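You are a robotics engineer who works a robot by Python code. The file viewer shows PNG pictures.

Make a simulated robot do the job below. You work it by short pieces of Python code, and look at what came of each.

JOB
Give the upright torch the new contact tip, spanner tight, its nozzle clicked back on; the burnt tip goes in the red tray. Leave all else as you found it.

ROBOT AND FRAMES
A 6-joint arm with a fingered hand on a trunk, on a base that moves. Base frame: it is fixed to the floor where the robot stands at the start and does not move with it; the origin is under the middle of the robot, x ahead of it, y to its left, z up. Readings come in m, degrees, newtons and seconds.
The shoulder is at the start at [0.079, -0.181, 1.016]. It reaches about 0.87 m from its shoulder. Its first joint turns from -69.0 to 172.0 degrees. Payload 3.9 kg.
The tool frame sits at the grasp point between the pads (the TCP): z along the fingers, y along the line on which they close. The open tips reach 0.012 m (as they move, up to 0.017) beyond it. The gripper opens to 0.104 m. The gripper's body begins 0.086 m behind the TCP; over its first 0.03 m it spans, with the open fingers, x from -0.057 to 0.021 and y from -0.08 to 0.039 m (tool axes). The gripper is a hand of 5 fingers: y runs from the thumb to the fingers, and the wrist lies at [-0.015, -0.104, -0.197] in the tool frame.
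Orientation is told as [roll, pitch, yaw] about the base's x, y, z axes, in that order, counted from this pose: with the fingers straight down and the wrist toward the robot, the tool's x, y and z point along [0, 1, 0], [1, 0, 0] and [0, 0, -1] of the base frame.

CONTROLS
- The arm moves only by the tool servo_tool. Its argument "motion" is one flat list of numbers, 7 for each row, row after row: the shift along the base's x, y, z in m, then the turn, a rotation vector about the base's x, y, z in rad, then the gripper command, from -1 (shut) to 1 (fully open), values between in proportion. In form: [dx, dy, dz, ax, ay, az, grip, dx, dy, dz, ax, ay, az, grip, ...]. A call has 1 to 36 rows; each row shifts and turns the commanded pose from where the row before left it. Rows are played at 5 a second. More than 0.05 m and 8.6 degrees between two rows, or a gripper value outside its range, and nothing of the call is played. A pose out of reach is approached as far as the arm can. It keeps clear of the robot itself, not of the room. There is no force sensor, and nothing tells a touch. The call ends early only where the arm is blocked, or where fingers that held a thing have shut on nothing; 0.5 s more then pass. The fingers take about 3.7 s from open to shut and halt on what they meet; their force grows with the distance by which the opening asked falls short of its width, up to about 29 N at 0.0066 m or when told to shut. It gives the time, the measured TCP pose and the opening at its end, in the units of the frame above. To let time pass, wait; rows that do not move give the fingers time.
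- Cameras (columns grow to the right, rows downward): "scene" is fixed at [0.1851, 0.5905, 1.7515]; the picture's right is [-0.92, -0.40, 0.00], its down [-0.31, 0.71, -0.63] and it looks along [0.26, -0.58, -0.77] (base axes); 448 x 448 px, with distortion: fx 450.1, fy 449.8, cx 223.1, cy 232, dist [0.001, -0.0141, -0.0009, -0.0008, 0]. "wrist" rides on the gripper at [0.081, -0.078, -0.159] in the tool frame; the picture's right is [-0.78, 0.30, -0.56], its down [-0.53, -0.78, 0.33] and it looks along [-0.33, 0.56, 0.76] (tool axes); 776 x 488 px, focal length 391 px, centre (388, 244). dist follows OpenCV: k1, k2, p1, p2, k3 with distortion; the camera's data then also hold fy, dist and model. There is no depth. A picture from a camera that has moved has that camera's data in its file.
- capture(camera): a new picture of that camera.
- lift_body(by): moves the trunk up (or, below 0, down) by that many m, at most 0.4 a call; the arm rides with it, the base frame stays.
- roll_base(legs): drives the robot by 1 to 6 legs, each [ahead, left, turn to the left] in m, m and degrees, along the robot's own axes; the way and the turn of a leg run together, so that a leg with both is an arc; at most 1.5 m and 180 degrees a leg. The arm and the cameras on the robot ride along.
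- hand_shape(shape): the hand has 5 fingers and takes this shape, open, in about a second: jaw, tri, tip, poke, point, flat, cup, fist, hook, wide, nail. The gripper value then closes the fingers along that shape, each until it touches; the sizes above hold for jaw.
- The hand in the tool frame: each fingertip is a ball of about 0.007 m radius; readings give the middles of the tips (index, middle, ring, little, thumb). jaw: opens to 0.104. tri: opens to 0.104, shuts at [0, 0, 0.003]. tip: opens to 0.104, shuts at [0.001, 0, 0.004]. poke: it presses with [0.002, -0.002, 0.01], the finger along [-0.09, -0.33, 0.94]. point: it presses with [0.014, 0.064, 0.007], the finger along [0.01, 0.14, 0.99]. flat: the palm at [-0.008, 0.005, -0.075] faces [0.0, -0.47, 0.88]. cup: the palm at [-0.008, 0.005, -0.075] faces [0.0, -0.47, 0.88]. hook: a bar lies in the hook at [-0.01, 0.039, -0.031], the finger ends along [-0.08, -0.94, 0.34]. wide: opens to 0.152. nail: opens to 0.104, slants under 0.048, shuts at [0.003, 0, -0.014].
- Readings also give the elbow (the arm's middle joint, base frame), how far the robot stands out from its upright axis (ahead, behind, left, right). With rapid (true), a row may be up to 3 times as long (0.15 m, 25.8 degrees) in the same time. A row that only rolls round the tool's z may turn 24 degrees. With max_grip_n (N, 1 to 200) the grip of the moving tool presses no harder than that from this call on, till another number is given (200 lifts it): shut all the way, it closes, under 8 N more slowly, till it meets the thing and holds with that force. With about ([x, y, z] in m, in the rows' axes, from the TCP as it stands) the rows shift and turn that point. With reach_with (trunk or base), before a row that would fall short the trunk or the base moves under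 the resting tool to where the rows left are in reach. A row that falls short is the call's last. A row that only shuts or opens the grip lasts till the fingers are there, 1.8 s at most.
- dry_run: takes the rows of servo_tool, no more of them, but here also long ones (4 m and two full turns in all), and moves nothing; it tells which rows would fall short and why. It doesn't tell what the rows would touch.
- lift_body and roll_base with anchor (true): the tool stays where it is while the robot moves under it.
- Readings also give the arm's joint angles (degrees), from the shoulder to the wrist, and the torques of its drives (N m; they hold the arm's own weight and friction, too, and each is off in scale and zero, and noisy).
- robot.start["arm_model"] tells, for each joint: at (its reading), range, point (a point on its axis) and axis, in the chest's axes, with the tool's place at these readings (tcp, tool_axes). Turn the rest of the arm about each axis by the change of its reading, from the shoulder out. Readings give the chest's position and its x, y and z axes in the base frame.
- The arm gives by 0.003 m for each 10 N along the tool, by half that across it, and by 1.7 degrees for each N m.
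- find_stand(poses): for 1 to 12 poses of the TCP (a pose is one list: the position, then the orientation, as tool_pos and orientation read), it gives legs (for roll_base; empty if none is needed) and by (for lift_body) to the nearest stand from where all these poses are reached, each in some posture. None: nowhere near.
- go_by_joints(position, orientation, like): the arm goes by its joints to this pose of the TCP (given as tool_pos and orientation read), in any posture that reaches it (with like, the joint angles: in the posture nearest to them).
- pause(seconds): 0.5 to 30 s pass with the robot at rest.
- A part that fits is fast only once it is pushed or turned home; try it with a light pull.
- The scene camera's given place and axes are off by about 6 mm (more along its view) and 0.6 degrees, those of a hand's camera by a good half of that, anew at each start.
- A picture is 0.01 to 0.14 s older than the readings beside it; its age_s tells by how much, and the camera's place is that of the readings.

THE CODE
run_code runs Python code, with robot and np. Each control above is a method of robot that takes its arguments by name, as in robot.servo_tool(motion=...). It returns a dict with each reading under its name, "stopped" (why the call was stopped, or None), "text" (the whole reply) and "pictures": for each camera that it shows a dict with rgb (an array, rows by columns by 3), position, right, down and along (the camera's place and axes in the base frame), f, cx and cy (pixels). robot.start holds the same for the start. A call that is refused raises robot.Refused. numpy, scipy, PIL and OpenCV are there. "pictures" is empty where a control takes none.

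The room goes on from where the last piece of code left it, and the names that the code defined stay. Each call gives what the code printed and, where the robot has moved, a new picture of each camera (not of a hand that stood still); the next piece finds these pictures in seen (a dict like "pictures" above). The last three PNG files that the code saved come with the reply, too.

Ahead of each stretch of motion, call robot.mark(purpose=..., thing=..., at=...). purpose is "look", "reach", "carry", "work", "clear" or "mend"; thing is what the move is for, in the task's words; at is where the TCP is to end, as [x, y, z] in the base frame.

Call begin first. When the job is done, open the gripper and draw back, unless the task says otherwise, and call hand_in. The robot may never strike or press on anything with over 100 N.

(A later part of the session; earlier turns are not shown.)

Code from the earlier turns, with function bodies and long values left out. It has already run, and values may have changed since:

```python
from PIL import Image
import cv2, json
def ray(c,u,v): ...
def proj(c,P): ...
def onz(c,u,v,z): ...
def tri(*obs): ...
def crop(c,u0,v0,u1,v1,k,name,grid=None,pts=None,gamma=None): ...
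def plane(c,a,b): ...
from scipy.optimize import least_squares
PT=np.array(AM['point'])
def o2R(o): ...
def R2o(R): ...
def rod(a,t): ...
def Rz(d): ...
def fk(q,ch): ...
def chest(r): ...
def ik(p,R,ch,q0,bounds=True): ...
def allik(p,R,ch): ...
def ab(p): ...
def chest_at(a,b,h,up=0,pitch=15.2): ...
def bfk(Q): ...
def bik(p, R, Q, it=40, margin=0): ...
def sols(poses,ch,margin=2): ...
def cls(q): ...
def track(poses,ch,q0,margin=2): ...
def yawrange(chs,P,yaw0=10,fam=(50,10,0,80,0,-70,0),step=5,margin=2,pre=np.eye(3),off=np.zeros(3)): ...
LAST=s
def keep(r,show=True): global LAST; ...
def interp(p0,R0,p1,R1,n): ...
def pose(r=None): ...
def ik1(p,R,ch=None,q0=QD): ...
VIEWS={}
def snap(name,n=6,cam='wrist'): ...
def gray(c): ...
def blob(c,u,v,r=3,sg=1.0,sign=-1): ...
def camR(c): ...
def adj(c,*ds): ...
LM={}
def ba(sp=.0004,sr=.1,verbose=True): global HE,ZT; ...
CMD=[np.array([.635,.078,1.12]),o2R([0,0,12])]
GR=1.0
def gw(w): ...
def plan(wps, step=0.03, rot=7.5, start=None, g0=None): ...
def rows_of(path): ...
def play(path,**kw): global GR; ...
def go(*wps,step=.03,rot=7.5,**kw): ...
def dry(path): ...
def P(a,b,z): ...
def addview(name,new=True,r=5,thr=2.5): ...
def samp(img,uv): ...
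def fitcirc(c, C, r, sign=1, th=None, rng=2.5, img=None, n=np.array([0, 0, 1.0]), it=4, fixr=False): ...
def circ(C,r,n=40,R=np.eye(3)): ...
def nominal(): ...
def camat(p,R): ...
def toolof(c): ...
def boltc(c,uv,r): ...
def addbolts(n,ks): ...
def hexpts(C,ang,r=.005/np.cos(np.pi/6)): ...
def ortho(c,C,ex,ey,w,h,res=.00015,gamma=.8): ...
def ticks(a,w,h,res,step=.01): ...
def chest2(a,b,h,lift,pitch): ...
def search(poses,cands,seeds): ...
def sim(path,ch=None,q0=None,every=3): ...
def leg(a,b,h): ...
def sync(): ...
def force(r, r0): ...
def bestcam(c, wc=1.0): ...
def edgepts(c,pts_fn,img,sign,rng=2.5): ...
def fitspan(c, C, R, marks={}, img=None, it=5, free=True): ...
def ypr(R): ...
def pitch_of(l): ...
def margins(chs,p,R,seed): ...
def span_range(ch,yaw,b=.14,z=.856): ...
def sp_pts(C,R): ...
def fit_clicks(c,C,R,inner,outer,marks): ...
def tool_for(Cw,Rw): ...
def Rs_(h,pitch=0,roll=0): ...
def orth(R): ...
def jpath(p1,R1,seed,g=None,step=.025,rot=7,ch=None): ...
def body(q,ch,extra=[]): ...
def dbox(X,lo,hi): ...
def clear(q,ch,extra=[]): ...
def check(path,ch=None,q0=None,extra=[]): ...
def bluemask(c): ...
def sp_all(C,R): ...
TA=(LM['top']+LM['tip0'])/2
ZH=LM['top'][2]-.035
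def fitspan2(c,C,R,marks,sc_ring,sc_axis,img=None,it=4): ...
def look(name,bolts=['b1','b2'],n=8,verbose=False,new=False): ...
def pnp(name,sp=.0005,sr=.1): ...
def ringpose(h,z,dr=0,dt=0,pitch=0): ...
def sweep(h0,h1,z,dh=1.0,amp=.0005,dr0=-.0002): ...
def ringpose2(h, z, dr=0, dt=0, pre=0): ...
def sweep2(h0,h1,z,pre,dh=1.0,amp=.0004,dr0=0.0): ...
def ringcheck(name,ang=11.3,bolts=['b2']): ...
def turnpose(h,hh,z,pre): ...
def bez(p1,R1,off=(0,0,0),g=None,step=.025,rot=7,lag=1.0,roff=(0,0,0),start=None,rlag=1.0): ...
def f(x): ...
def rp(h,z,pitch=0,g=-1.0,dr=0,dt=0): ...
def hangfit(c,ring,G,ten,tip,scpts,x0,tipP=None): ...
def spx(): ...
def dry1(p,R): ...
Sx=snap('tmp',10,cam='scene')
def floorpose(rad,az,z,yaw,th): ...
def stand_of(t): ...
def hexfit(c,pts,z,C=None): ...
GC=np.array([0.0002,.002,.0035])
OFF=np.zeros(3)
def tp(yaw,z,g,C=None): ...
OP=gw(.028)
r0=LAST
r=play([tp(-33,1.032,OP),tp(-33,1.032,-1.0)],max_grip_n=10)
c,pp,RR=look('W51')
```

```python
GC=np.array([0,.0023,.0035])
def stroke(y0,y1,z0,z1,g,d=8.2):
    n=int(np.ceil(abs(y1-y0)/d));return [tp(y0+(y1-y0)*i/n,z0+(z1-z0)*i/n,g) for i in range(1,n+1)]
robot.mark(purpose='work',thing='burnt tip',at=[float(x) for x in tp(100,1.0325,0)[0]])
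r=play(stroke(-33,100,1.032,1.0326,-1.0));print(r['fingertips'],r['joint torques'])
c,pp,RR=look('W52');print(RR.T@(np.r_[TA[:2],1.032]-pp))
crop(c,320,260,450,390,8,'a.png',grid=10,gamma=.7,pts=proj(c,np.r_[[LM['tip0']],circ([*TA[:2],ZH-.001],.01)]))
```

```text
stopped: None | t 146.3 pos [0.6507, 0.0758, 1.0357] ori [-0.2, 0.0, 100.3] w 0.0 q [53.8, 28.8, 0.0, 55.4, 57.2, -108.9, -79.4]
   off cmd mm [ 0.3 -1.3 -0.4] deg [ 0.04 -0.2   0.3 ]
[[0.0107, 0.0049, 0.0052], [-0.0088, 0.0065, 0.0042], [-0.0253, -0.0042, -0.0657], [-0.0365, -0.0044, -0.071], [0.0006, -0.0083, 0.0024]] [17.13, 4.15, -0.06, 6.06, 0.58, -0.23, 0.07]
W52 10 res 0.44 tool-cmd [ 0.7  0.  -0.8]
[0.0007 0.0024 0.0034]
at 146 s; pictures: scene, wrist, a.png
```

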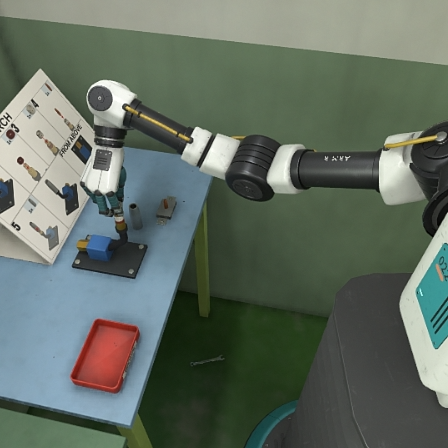

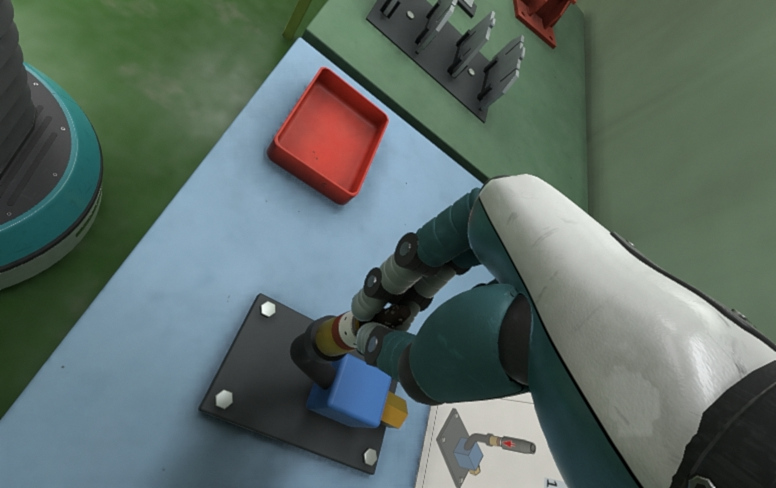

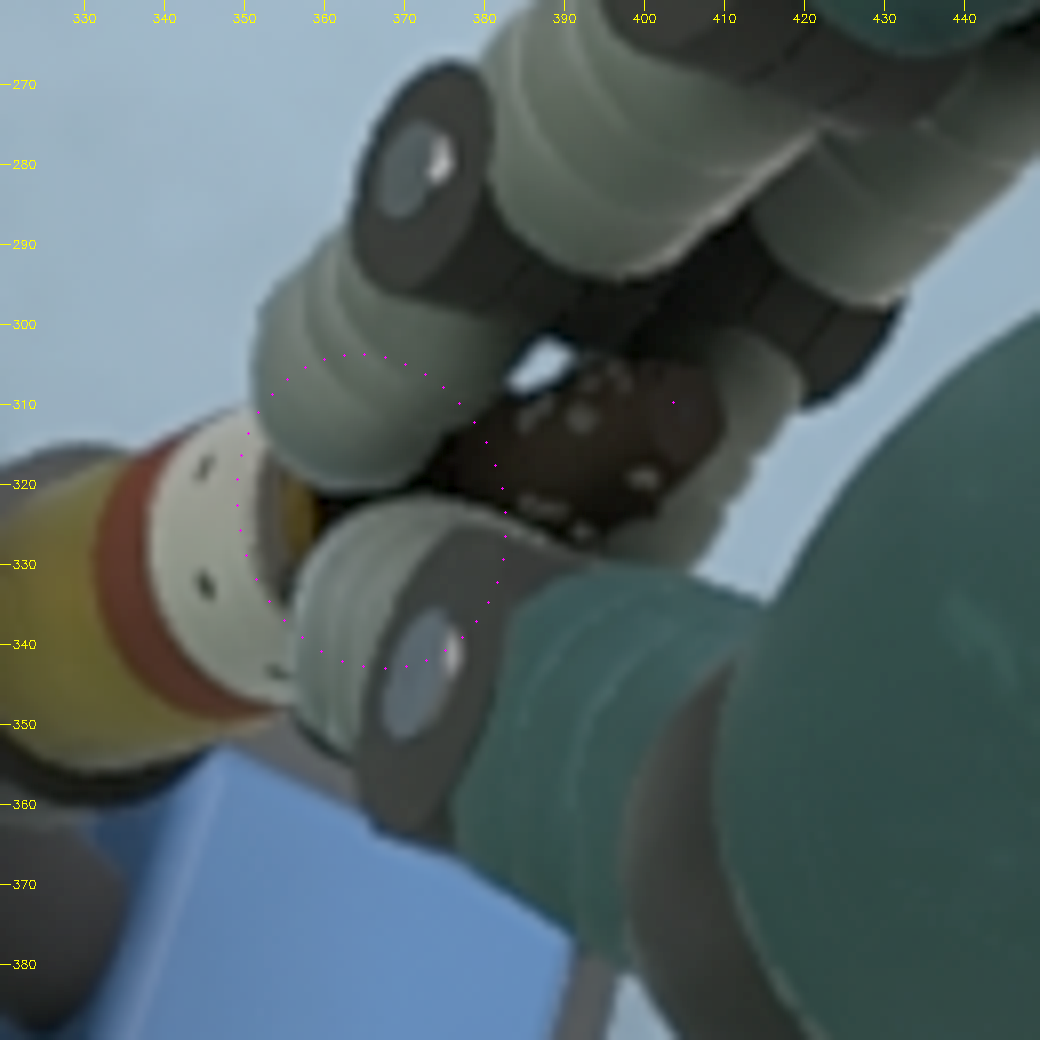

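```python
import inspect
print(CMD[0], R2o(CMD[1]), GR)
print(LAST.keys())
print({k:np.round(v,4) for k,v in LM.items()})
```

```text
[0.6504 0.0771 1.0361] [  0.   0. 100.] -1.0
dict_keys(['stopped', 'text', 'time', 'tool_pos', 'orientation', 'width', 'shape', 'fingertips', 'joint angles', 'joint torques', 'elbow', "joints allow a turn about the tool's z of", 'trunk travel left (down, up)', 'robot x, y, heading', 'stands out', 'chest position', 'chest axes', 'pictures'])
{'k1': array([ 0.6196, -0.1533,  0.8496]), 'k2': array([ 0.6509, -0.2728,  0.8496]), 'k3': array([ 0.768 , -0.1055,  0.8496]), 'k4': array([0.7922, 0.2045, 0.8496]), 'k5': array([0.668 , 0.3604, 0.8495]), 'k6': array([0.7979, 0.2519, 0.8496]), 'b1': array([0.6252, 0.1133, 0.8638]), 'b2': array([0.6404, 0.0387, 0.8639]), 'b3': array([0.7582, 0.1406, 0.8644]), 'top': array([0.6499, 0.0794, 1.0569]), 'cn': array([ 0.6067, -0.3472,  0.8479]), 'bd': array([ 1.047 , -0.2119,  1.1158]), 'k7': array([0.861 , 0.3569, 0.8496]), 'b4': array([0.7744, 0.066 , 0.863 ]), 'k8': array([0.8216, 0.3641, 0.8496]), 'k9': array([0.5907, 0.2179, 0.8496]), 'k10': array([0.5943, 0.1058, 0.8495]), 'k11': array([0.6959, 0.3065, 0.8496]), 'k12': array([ 0.6381, -0.0151,  0.8496]), 'k13': array([ 0.7366, -0.0734,  0.8496]), 'k14': array([0.5609, 0.2019, 0.8496]), 'k16': array([0.5962, 0.1022, 0.8496]), 'h1': array([0.6404, 0.0777, 1.0135]), 'k17': array([1.0007, 0.5009, 0.8496]), 's_ring': array([0.9889, 0.3216, 0.857 ]), 's_ten': array([0.8931, 0.2966, 0.854 ]), 'k30': array([0.8894, 0.2481, 0.8496]), 'k31': array([1.0409, 0.1059, 0.8496]), 'tip0': array([0.6502, 0.0794, 1.0531]), 'k32': array([0.5439, 0.003 , 0.8496]), 'k33': array([0.7119, 0.2928, 0.8496])}
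at 146 s; pictures: none, as the robot has not moved
```

```python
c=snap('U1',6);s=snap('US1',6,'scene')
Image.fromarray(c['rgb']).save('a.png')
crop(s,0,0,448,448,2,'b.png')
print(LAST['text'])
```

```text
time: 146.3
tool_pos: [0.6507, 0.0758, 1.0357]
orientation: [-0.2, 0.0, 100.3]
width: 0.0
shape: tri
fingertips: [[0.0107, 0.0049, 0.0052], [-0.0088, 0.0065, 0.0042], [-0.0253, -0.0042, -0.0657], [-0.0365, -0.0044, -0.071], [0.0006, -0.0083, 0.0024]]
joint angles: [53.8, 28.8, 0.0, 55.4, 57.2, -108.9, -79.4]
joint torques: [17.13, 4.15, -0.06, 6.06, 0.58, -0.23, 0.07]
elbow: [0.3706, 0.0006, 1.1886]
joints allow a turn about the tool's z of: [200.0, -10.0]
trunk travel left (down, up): [-0.438, 0.02]
robot x, y, heading: [-0.0096, 0.2021, 24.1]
stands out: [0.617, 0.307, 0.292, 0.54]
chest position: [-0.033, 0.1891, 1.3348]
chest axes: [[0.9137, 0.4064, -0.0036], [-0.4064, 0.9137, 0.0037], [0.0048, -0.002, 1.0]]
at 146 s; pictures: a.png, b.png
```

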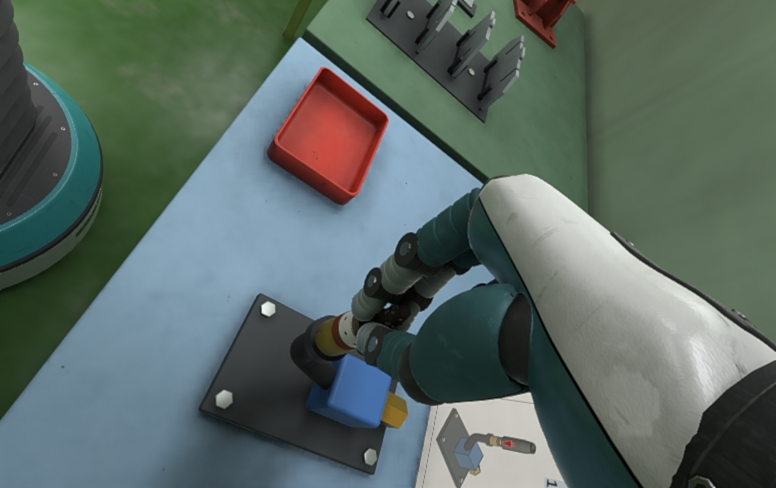

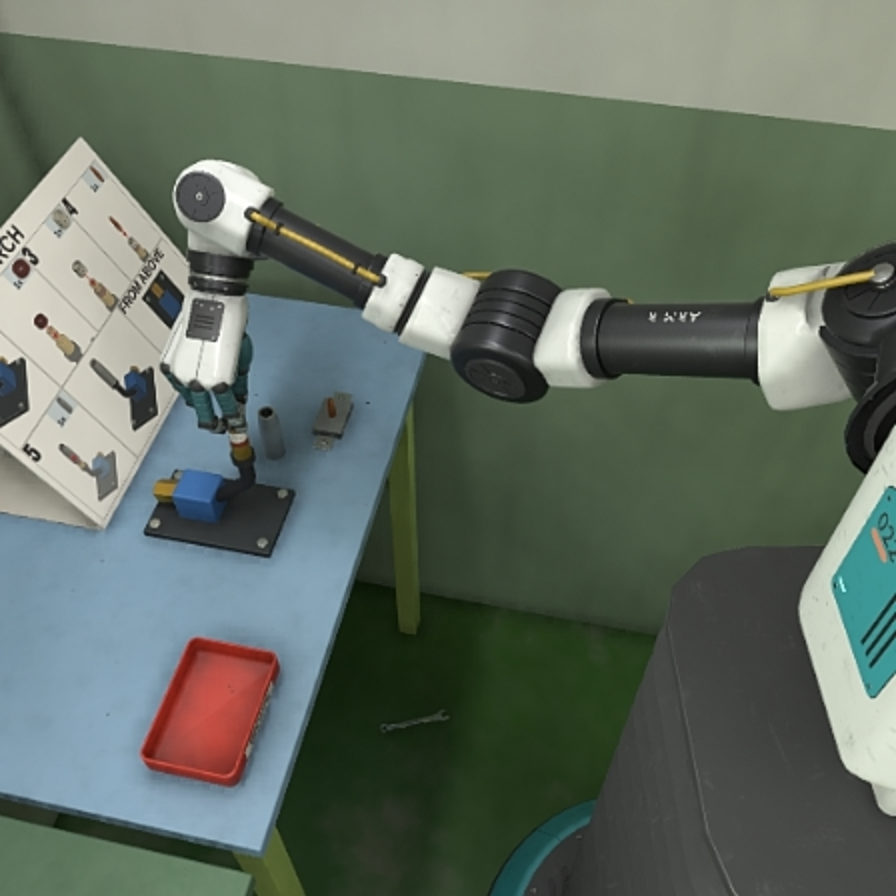

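```python
cU,tpU,tRU=look('U1',['b1','b2','b4'])
print(tpU,R2o(tRU))
crop(cU,320,270,440,370,8,'a.png',grid=10,gamma=.6)
pts=proj(cU,np.array([[TA[0],TA[1],z] for z in (1.0219,1.0358,1.0531)]))
print(pts)
```

```text
U1 b4 no
U1 10 res 0.41 tool-cmd [ 0.7  0.  -0.8]
[0.6511 0.0772 1.0353] [ 0.0354 -0.2924 99.8447]
[[367.3877 322.6449]
 [382.3405 317.1946]
 [403.459  309.4971]]
at 146 s; pictures: a.png
```

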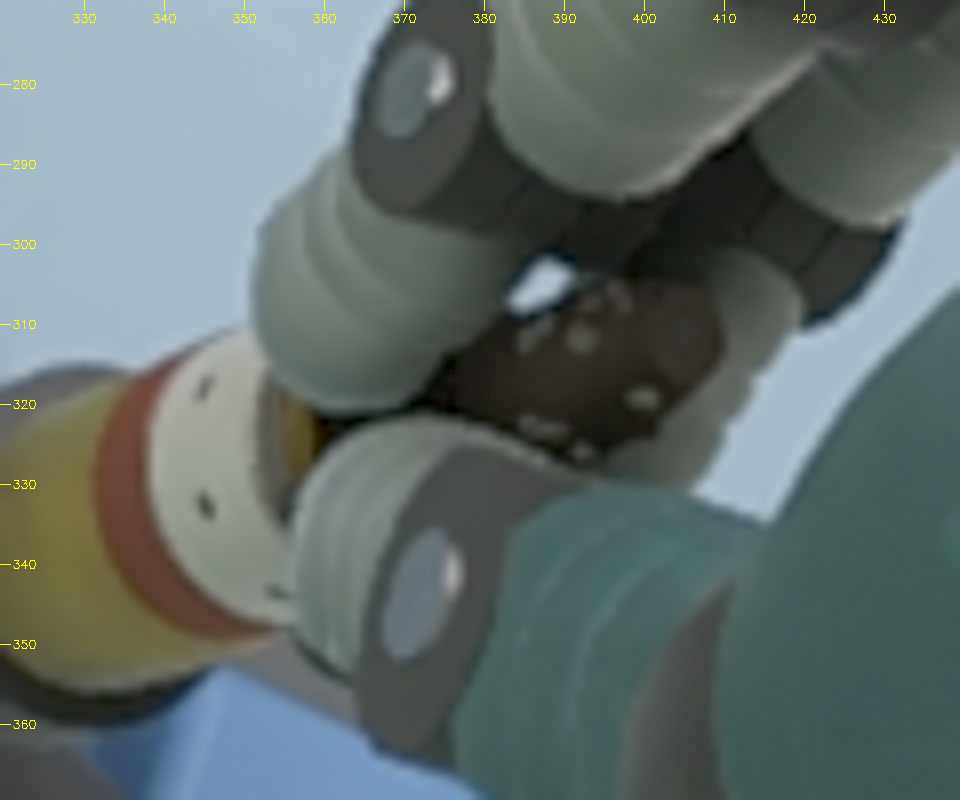

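```python
def back(y0,y1,z,g=None,d=20.):
    # open, roll back about the axis with pure-roll rows, arrive at the grip pose
    g=OP if g is None else g
    p0=np.array([TA[0],TA[1],z+GC[2]])+OFF
    n=int(np.ceil(abs(y1-y0)/d))
    path=[(CMD[0].copy(),CMD[1].copy(),g),(p0,o2R([0,0,y0]),g)]
    path+=[(p0,o2R([0,0,y0+(y1-y0)*i/n]),g) for i in range(1,n+1)]
    path+=[tp(y1,z,g)]
    return path
path=back(100,-80,1.0326)
print(dry(path+stroke(-80,100,1.0326,1.0334,-1.)[:20]))
```

```text
every row is in reach
fingertips at the last pose, as now bent (base frame): [[0.64, 0.083, 1.03], [0.659, 0.082, 1.031], [0.674, 0.07, 1.1], [0.685, 0.068, 1.105], [0.647, 0.069, 1.032]]
None
at 146 s; pictures: scene, wrist
```

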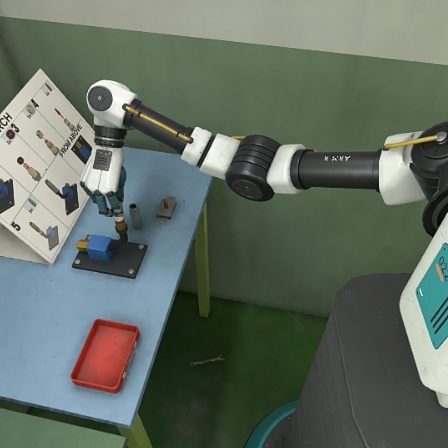

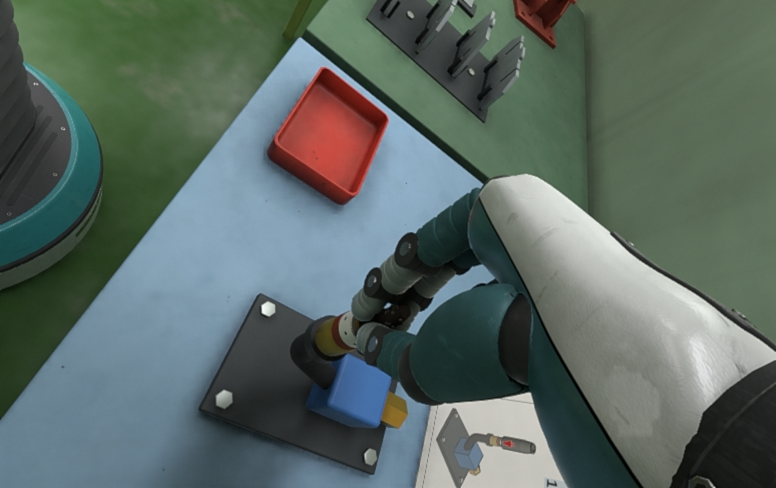

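```python
robot.mark(purpose='work',thing='burnt contact tip',at=[float(x) for x in tp(100,1.0335,-1)[0]])
r=play(path)
print(r['joint angles'],r['width'],r['fingertips'])
c=snap('U2',6)
Image.fromarray(c['rgb']).save('a.png')
crop(c,320,270,440,370,8,'b.png',grid=10,gamma=.6)
```

```text
stopped: None | t 150.1 pos [0.6491, 0.0814, 1.0346] ori [0.0, 0.0, -80.2] w 0.0294 q [48.2, 4.7, 0.0, 58.8, -35.8, -110.3, 88.7]
   off cmd mm [-0.5 -0.2 -1.5] deg [ 0.   0.  -0.2]
[48.2, 4.7, 0.0, 58.8, -35.8, -110.3, 88.7] 0.0294 [[0.0086, 0.0208, 0.0032], [-0.0092, 0.0219, 0.0043], [-0.0245, -0.0077, -0.0562], [-0.0359, -0.0075, -0.0614], [-0.0005, -0.0218, 0.0032]]
at 150 s; pictures: scene, wrist, a.png, b.png
```

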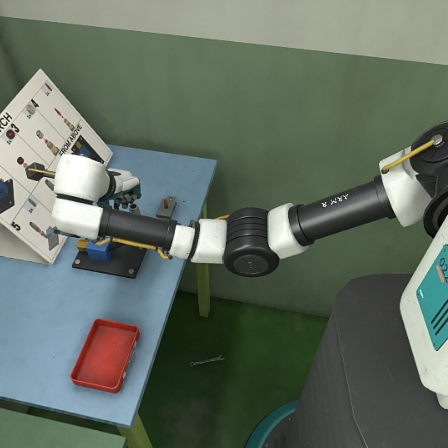

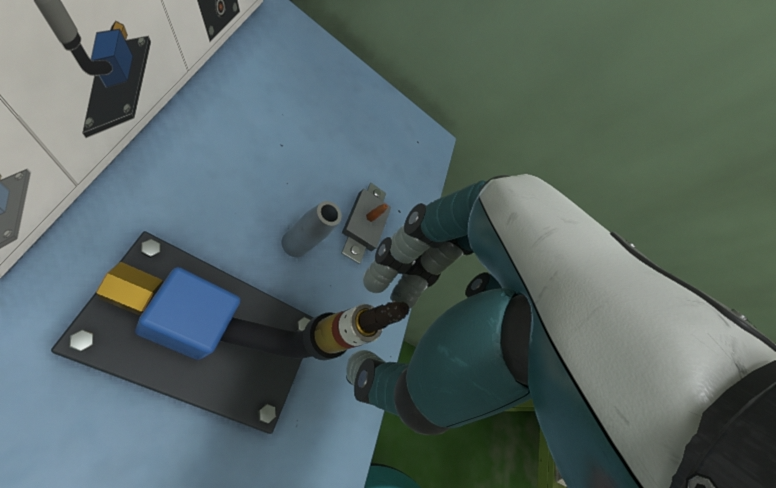

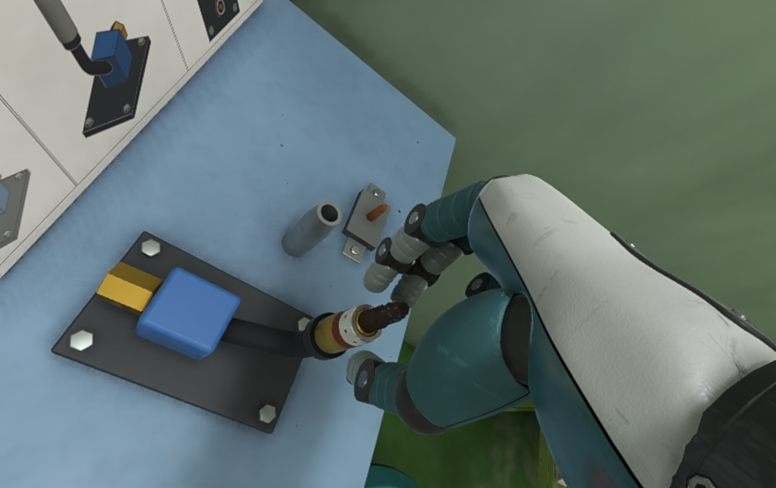

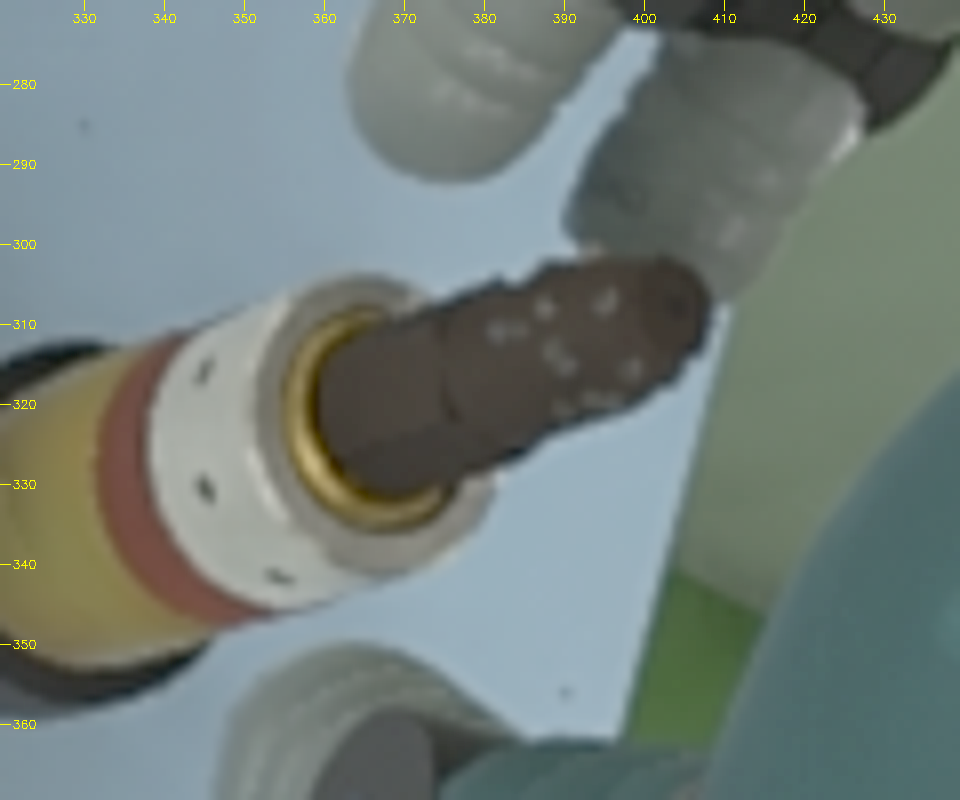

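```python
addview('U2');addbolts('U2',['b1','b3','b4']);cU2,tpU2,tRU2=pnp('U2')
r0=LAST
path=[tp(-80,1.0326,-1.)]+stroke(-80,100,1.0326,1.0336,-1.)
r=play(path,max_grip_n=10)
print(r['joint angles'],r['width'],r['fingertips'],r['joint torques'])
c=snap('U3',6)
crop(c,320,270,440,370,8,'b.png',grid=10,gamma=.6)
crop(cU2,270,170,410,280,7,'a.png',grid=10,gamma=.8)
```

```text
U2 11 res 0.42 tool-cmd [-0.7  0.8 -1.4]
stopped: None | t 156.2 pos [0.6514, 0.0769, 1.0351] ori [-0.2, -0.3, 100.0] w 0.002 q [53.4, 29.0, 0.0, 56.0, 57.7, -108.6, -78.9]
   off cmd mm [ 1.  -0.2 -2. ] deg [ 0.33 -0.14 -0.  ]
[53.4, 29.0, 0.0, 56.0, 57.7, -108.6, -78.9] 0.002 [[0.0089, 0.0078, 0.0048], [-0.0095, 0.0056, 0.0025], [-0.0255, -0.0043, -0.0664], [-0.0367, -0.0048, -0.0711], [-0.0006, -0.0077, 0.0026]] [17.89, 4.04, -0.08, 6.35, 1.21, -0.65, 0.21]
at 156 s; pictures: scene, wrist, b.png, a.png
```

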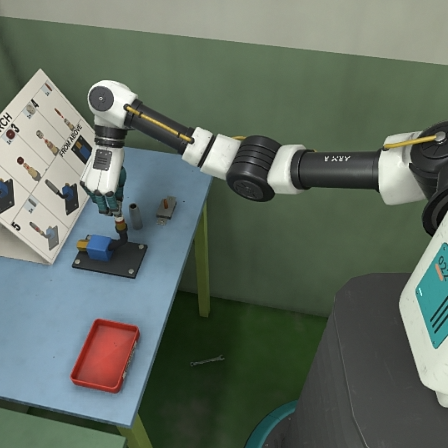

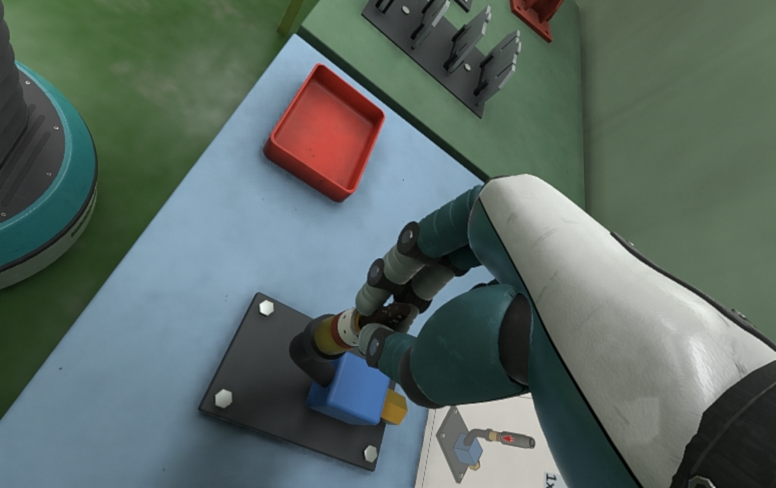

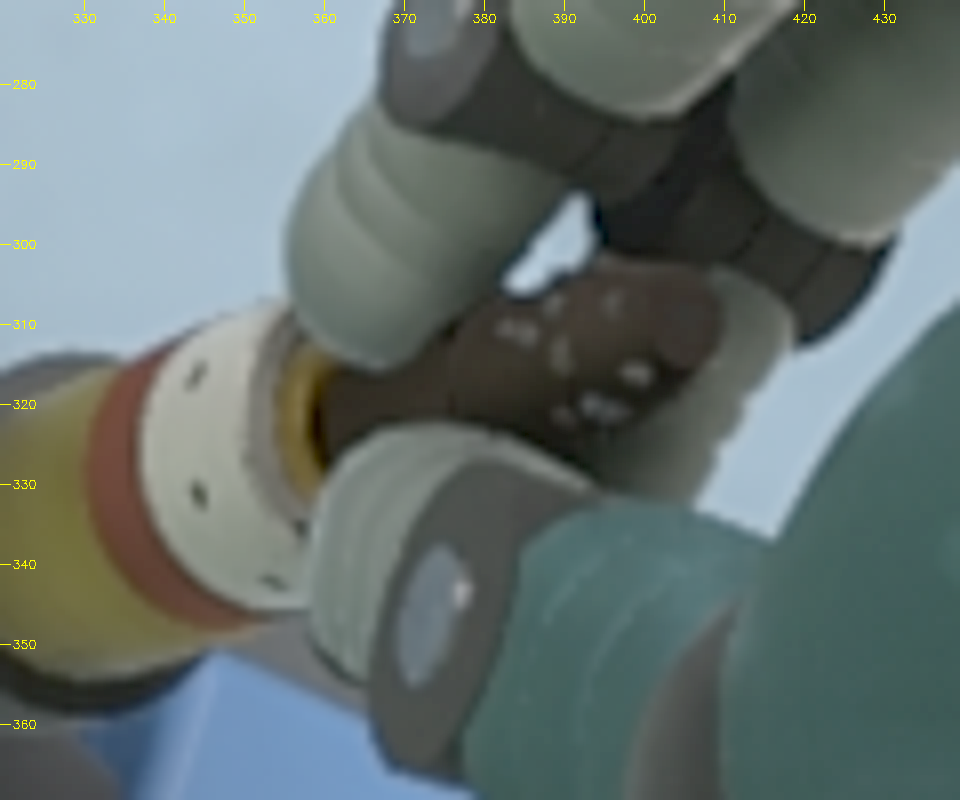

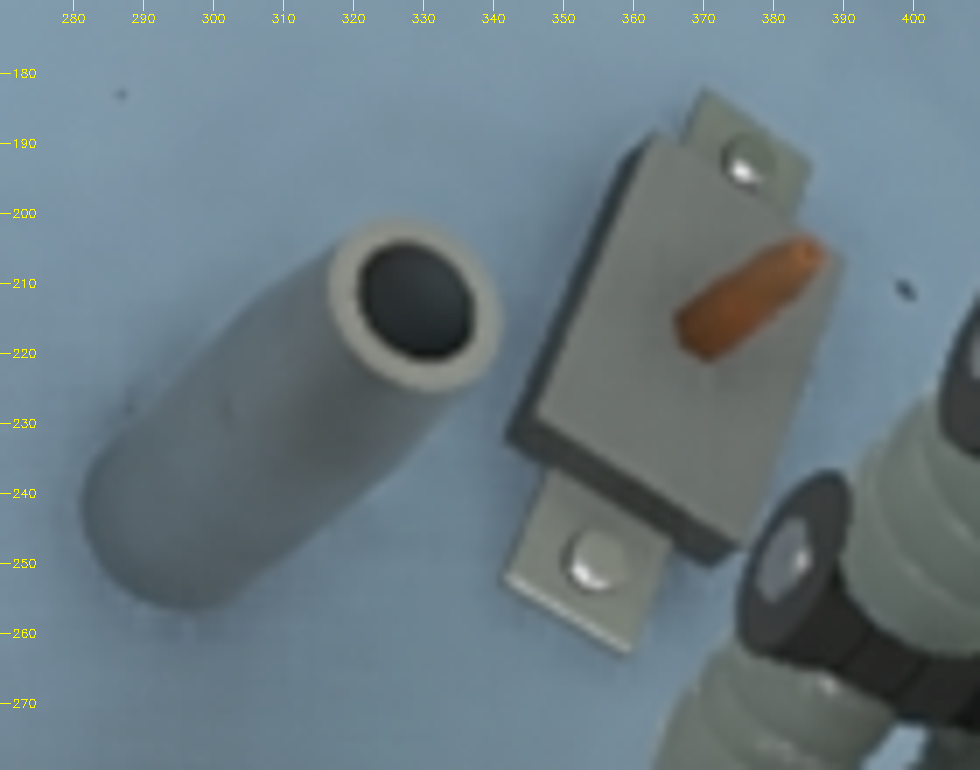

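```python
def rise(name):
    # distance in px from the diffuser's lower edge to the tip's top, as a measure of the rise
    c=VIEWS[name];crop(c,320,270,440,370,8,name+'.png',grid=10,gamma=.6)
r0=LAST
r=play([tp(100,1.0348,-1.),tp(100,1.036,-1.)])
print(force(r,r0),r['fingertips'])
c=snap('U4',6);rise('U4')
```

```text
stopped: None | t 156.7 pos [0.6514, 0.0766, 1.0354] ori [-0.2, -0.2, 100.0] w 0.0019 q [53.4, 29.0, 0.0, 56.1, 57.6, -108.6, -78.9]
   off cmd mm [ 1.  -0.5 -4.1] deg [ 0.23 -0.16 -0.  ]
[ 0.8  0.4 -3.1] [[0.0089, 0.0078, 0.0048], [-0.0096, 0.0047, 0.0041], [-0.0255, -0.0043, -0.0664], [-0.0367, -0.0048, -0.0711], [-0.0006, -0.0077, 0.0026]]
at 157 s; pictures: scene, wrist, U4.png
```

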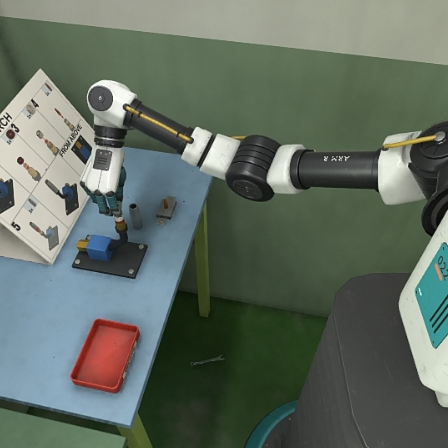

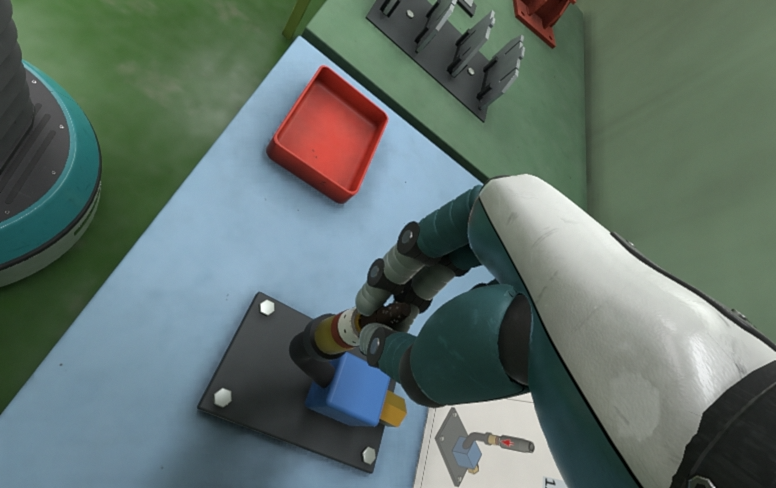

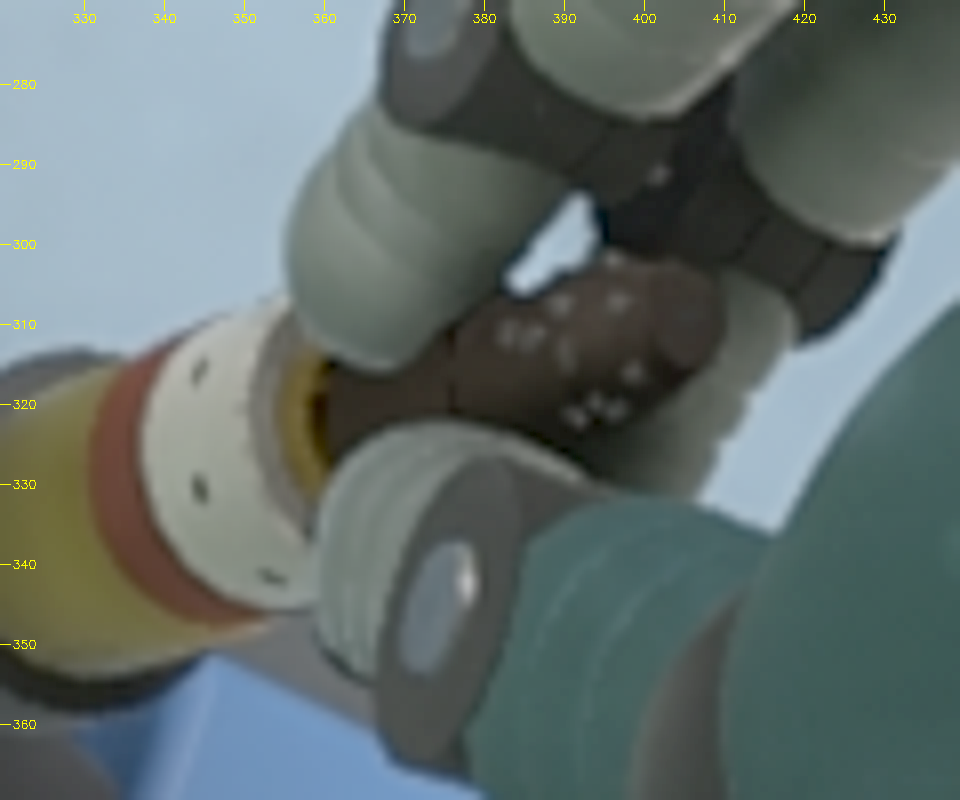

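```python
def unscrew(z,name):
    path=back(100,-80,z)+[tp(-80,z,-1.)]
    r=play(path)
    st=stroke(-80,100,z,z+.0005,-1.)
    n=len(st)
    st=[(p+np.array([0,0,.0028*max(0,(i+1-(n-8))/8)]),R,g) for i,(p,R,g) in enumerate(st)]
    r=play(st)
    print(r['fingertips'],r['joint torques'])
    snap(name,6);rise(name);return r
r=unscrew(1.0328,'U5')
```

```text
stopped: None | t 162.3 pos [0.6493, 0.0805, 1.0336] ori [0.2, 0.0, -80.1] w 0.0022 q [48.0, 4.8, 0.0, 58.9, -35.8, -110.1, 88.7]
   off cmd mm [-0.3 -1.1 -2.7] deg [ 0.03 -0.2  -0.1 ]
stopped: None | t 167.2 pos [0.6523, 0.0776, 1.0354] ori [-0.3, -0.2, 100.0] w 0.0 q [53.3, 29.0, 0.0, 56.4, 57.7, -108.9, -78.7]
   off cmd mm [ 1.9  0.5 -4.2] deg [ 0.25 -0.26 -0.  ]
[[0.0074, 0.0074, 0.004], [-0.0099, 0.0021, 0.0042], [-0.0254, -0.0054, -0.0659], [-0.0375, -0.0061, -0.0699], [0.0002, -0.0095, 0.0037]] [19.97, 4.44, 0.03, 7.19, 1.02, -0.76, 0.25]
at 167 s; pictures: scene, wrist, U5.png
```

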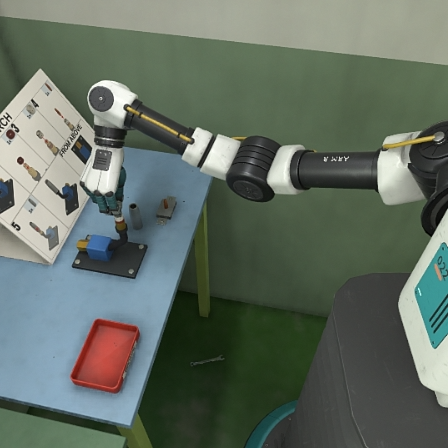

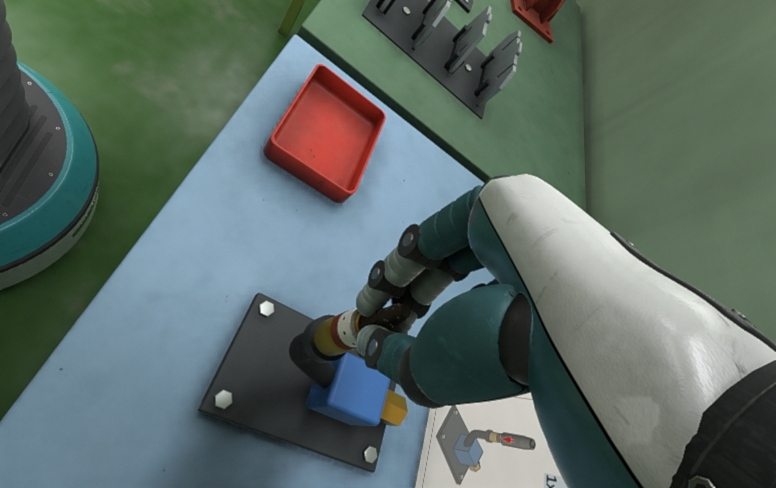

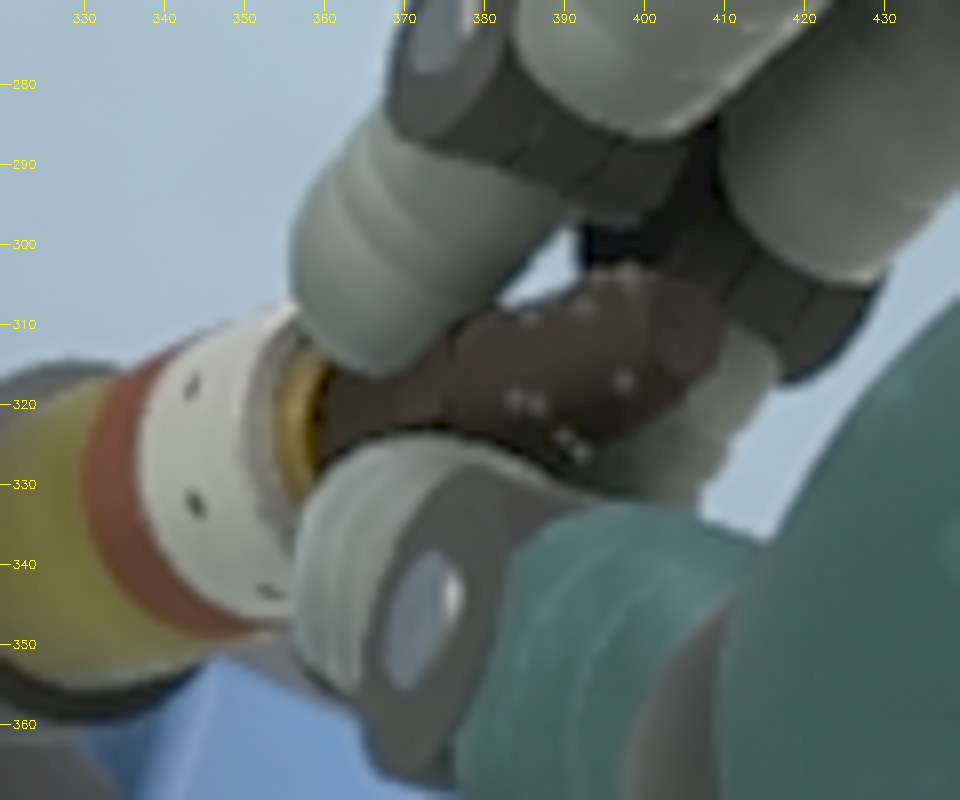

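```python
r=unscrew(1.033,'U6')
```

```text
stopped: None | t 173.2 pos [0.649, 0.0813, 1.0335] ori [0.0, -0.3, -80.2] w 0.0025 q [48.1, 4.7, 0.0, 58.8, -36.0, -110.2, 88.7]
   off cmd mm [-0.6 -0.3 -3. ] deg [-0.3  -0.05 -0.2 ]
stopped: None | t 178.0 pos [0.6524, 0.0769, 1.0362] ori [-0.1, 0.0, 99.9] w 0.0 q [53.5, 28.8, 0.0, 56.2, 57.3, -108.9, -78.7]
   off cmd mm [ 2.  -0.2 -3.6] deg [ 0.02 -0.1  -0.1 ]
[[0.009, 0.0082, 0.0034], [-0.0088, 0.0016, 0.0038], [-0.0256, -0.0042, -0.0646], [-0.0374, -0.0048, -0.0699], [0.0012, -0.0088, 0.0021]] [20.69, 4.57, -0.07, 7.21, 1.05, -0.71, 0.25]
at 178 s; pictures: scene, wrist, U6.png
```

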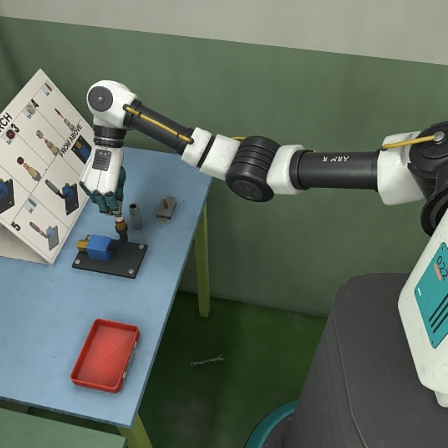

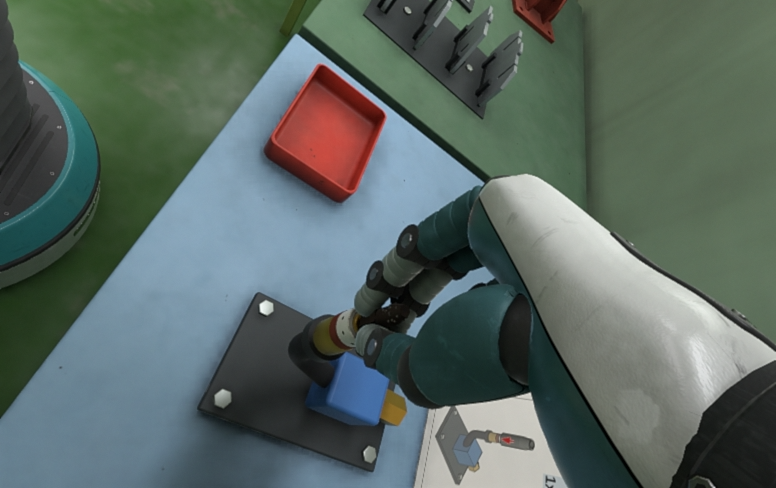

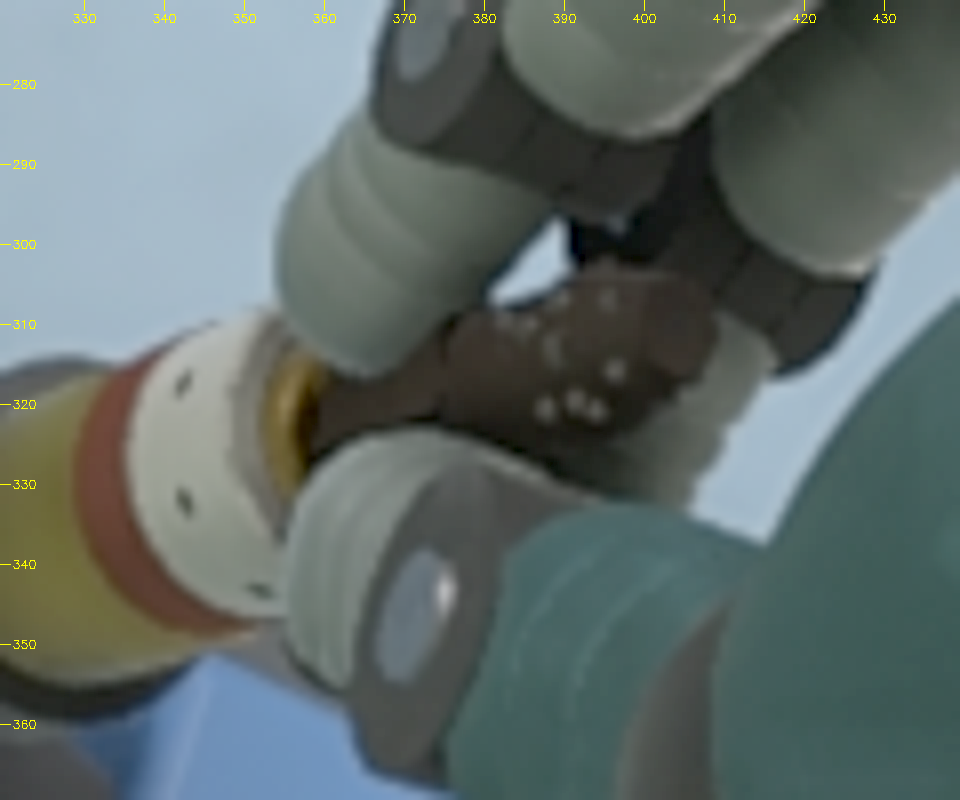

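```python
r=unscrew(1.0334,'U7')
```

```text
stopped: None | t 183.2 pos [0.6489, 0.0811, 1.0347] ori [0.2, -0.2, -79.9] w 0.0005 q [48.0, 4.7, 0.0, 59.3, -35.9, -110.2, 88.6]
   off cmd mm [-0.7 -0.5 -2.2] deg [-0.16 -0.23  0.1 ]
stopped: None | t 187.9 pos [0.6522, 0.0767, 1.0355] ori [0.0, 0.0, 99.9] w 0.0006 q [53.3, 28.9, 0.0, 56.6, 57.5, -108.9, -78.4]
   off cmd mm [ 1.8 -0.4 -4.7] deg [ 0.   0.  -0.1]
[[0.0086, 0.0071, 0.0033], [-0.009, 0.0042, 0.0027], [-0.0247, -0.005, -0.0648], [-0.0374, -0.0048, -0.0711], [-0.0001, -0.0084, 0.0024]] [20.11, 4.36, -0.08, 7.26, 1.14, -0.73, 0.23]
at 188 s; pictures: scene, wrist, U7.png
```

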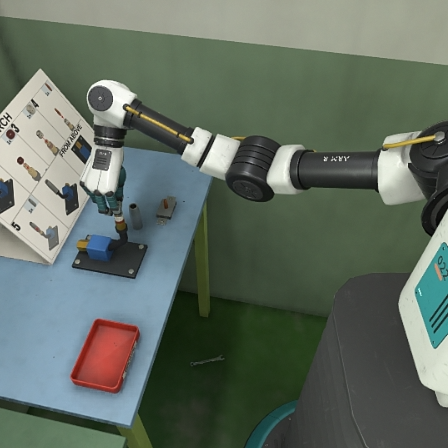

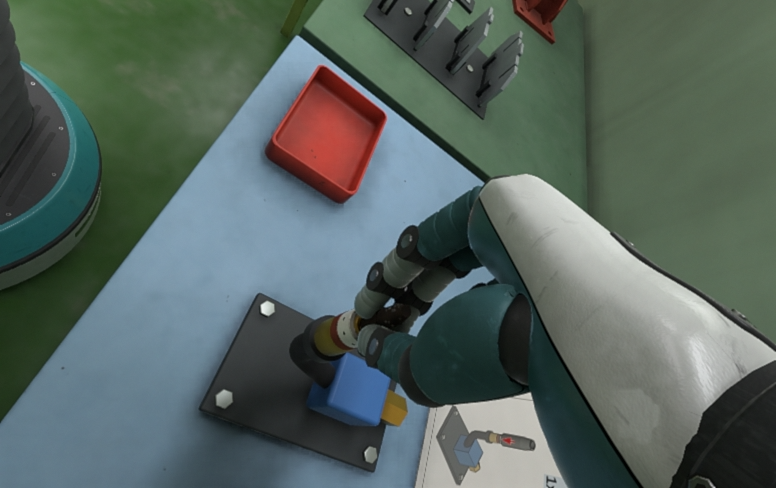

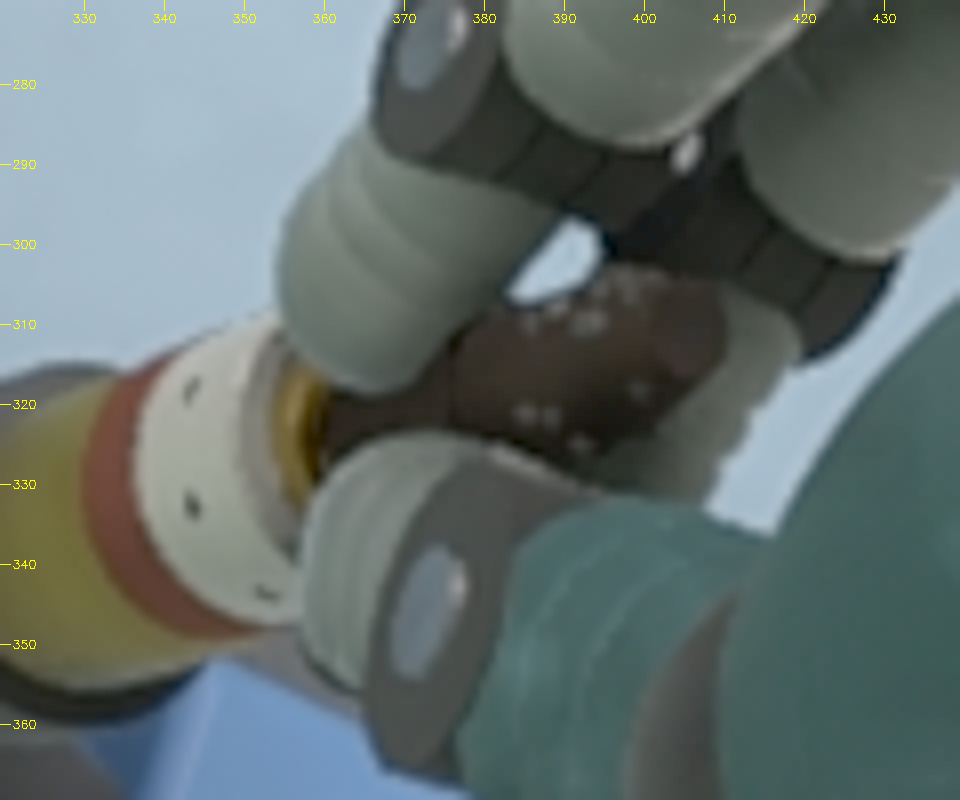

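```python
def shiftof(a,b,box,k=8):
    u0,v0,u1,v1=box;m=5
    A=cv2.resize(VIEWS[a]['flt'][v0:v1,u0:u1].astype(np.float32),None,fx=k,fy=k,interpolation=cv2.INTER_CUBIC)
    B=cv2.resize(VIEWS[b]['flt'][v0-m:v1+m,u0-m:u1+m].astype(np.float32),None,fx=k,fy=k,interpolation=cv2.INTER_CUBIC)
    M=cv2.matchTemplate(B,A,cv2.TM_CCOEFF_NORMED);_,mx,_,l=cv2.minMaxLoc(M)
    return np.array(l)/k-m,round(mx,2)
for n in ['U3','U4','U5','U6','U7']:
    d,q=shiftof('U1',n,(328,314,352,345))
    # profile along the axis through the tip's top
    p0=np.array([405.,312.])+d;ax=np.array([36.,-13.]);ax/=np.linalg.norm(ax)
    s=np.arange(-2,10,.1);pr=np.mean([scipy.ndimage.map_coordinates(VIEWS[n]['flt'][:,:,1],[(p0[1]+o+s*ax[1]),(p0[0]+s*ax[0])],order=3) for o in (1,2,3)],0) if 'scipy' in globals() else None
    print(n,d,q, None if pr is None else s[np.argmax(np.gradient(pr))])
ims=[]
for n in ['U1','U4','U5','U6','U7']:
    d,q=shiftof('U1',n,(328,314,352,345))
    M=cv2.getRotationMatrix2D((370+d[0],322+d[1]),-19.9,10);M[:,2]+=np.array([400,110])-np.array([370+d[0],322+d[1]])
    a=cv2.warpAffine(VIEWS[n]['flt'].astype(np.float32),M,(950,220),flags=cv2.INTER_CUBIC)
    a=(255*(np.clip(a,0,255)/255)**.5).astype(np.uint8)
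    for x in range(0,950,50): cv2.line(a,(x,0),(x,12),(255,255,0),1)
    ims.append(a)
Image.fromarray(np.vstack(ims)).save('a.png')
```

```text
U3 [-0.875 -1.5  ] 0.99 None
U4 [-0.625 -1.875] 0.99 None
U5 [-1.25  -0.375] 0.99 None
U6 [-2.5  -0.75] 0.99 None
U7 [-1.5   -0.125] 0.99 None
at 188 s; pictures: a.png
```

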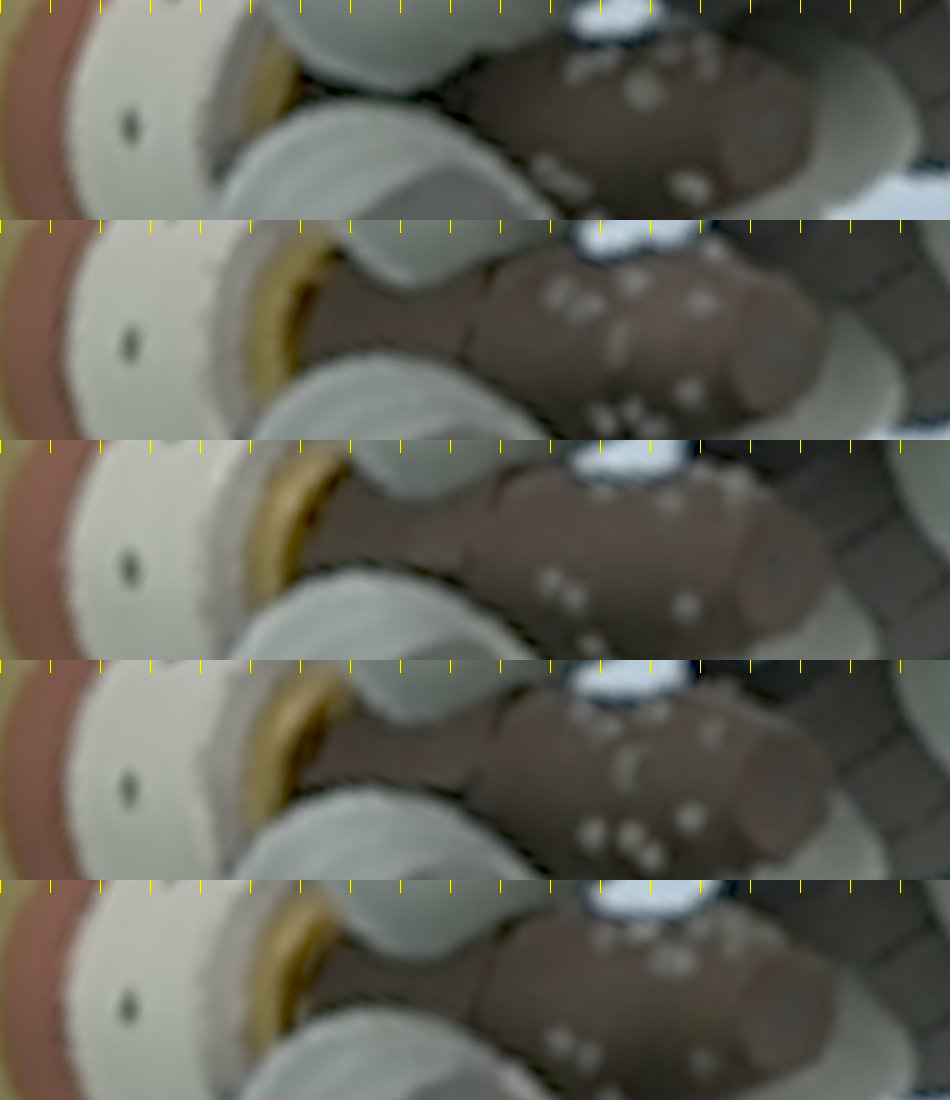

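```python
GC=np.array([.0005,.0021,.0035]);OFF=np.array([.0004,-.0002,0])
r=unscrew(1.0338,'U8')
```

```text
stopped: None | t 193.3 pos [0.6488, 0.0829, 1.0352] ori [0.0, -0.1, -80.1] w 0.0007 q [48.1, 4.7, 0.0, 59.1, -35.8, -110.5, 88.5]
   off cmd mm [-0.8  1.7 -2.1] deg [-0.1  -0.02 -0.1 ]
stopped: None | t 198.2 pos [0.652, 0.0752, 1.0364] ori [0.1, -0.1, 99.7] w 0.0012 q [53.8, 28.9, 0.0, 55.7, 57.3, -108.9, -78.6]
   off cmd mm [ 0.7 -2.  -4.2] deg [ 0.08  0.12 -0.3 ]
[[0.0084, 0.0097, 0.0041], [-0.0093, 0.0053, 0.0032], [-0.0262, -0.0036, -0.0664], [-0.0376, -0.0044, -0.0698], [-0.0009, -0.0065, 0.0036]] [21.91, 3.03, -0.07, 7.67, 1.53, -0.14, 0.19]
at 198 s; pictures: scene, wrist, U8.png
```

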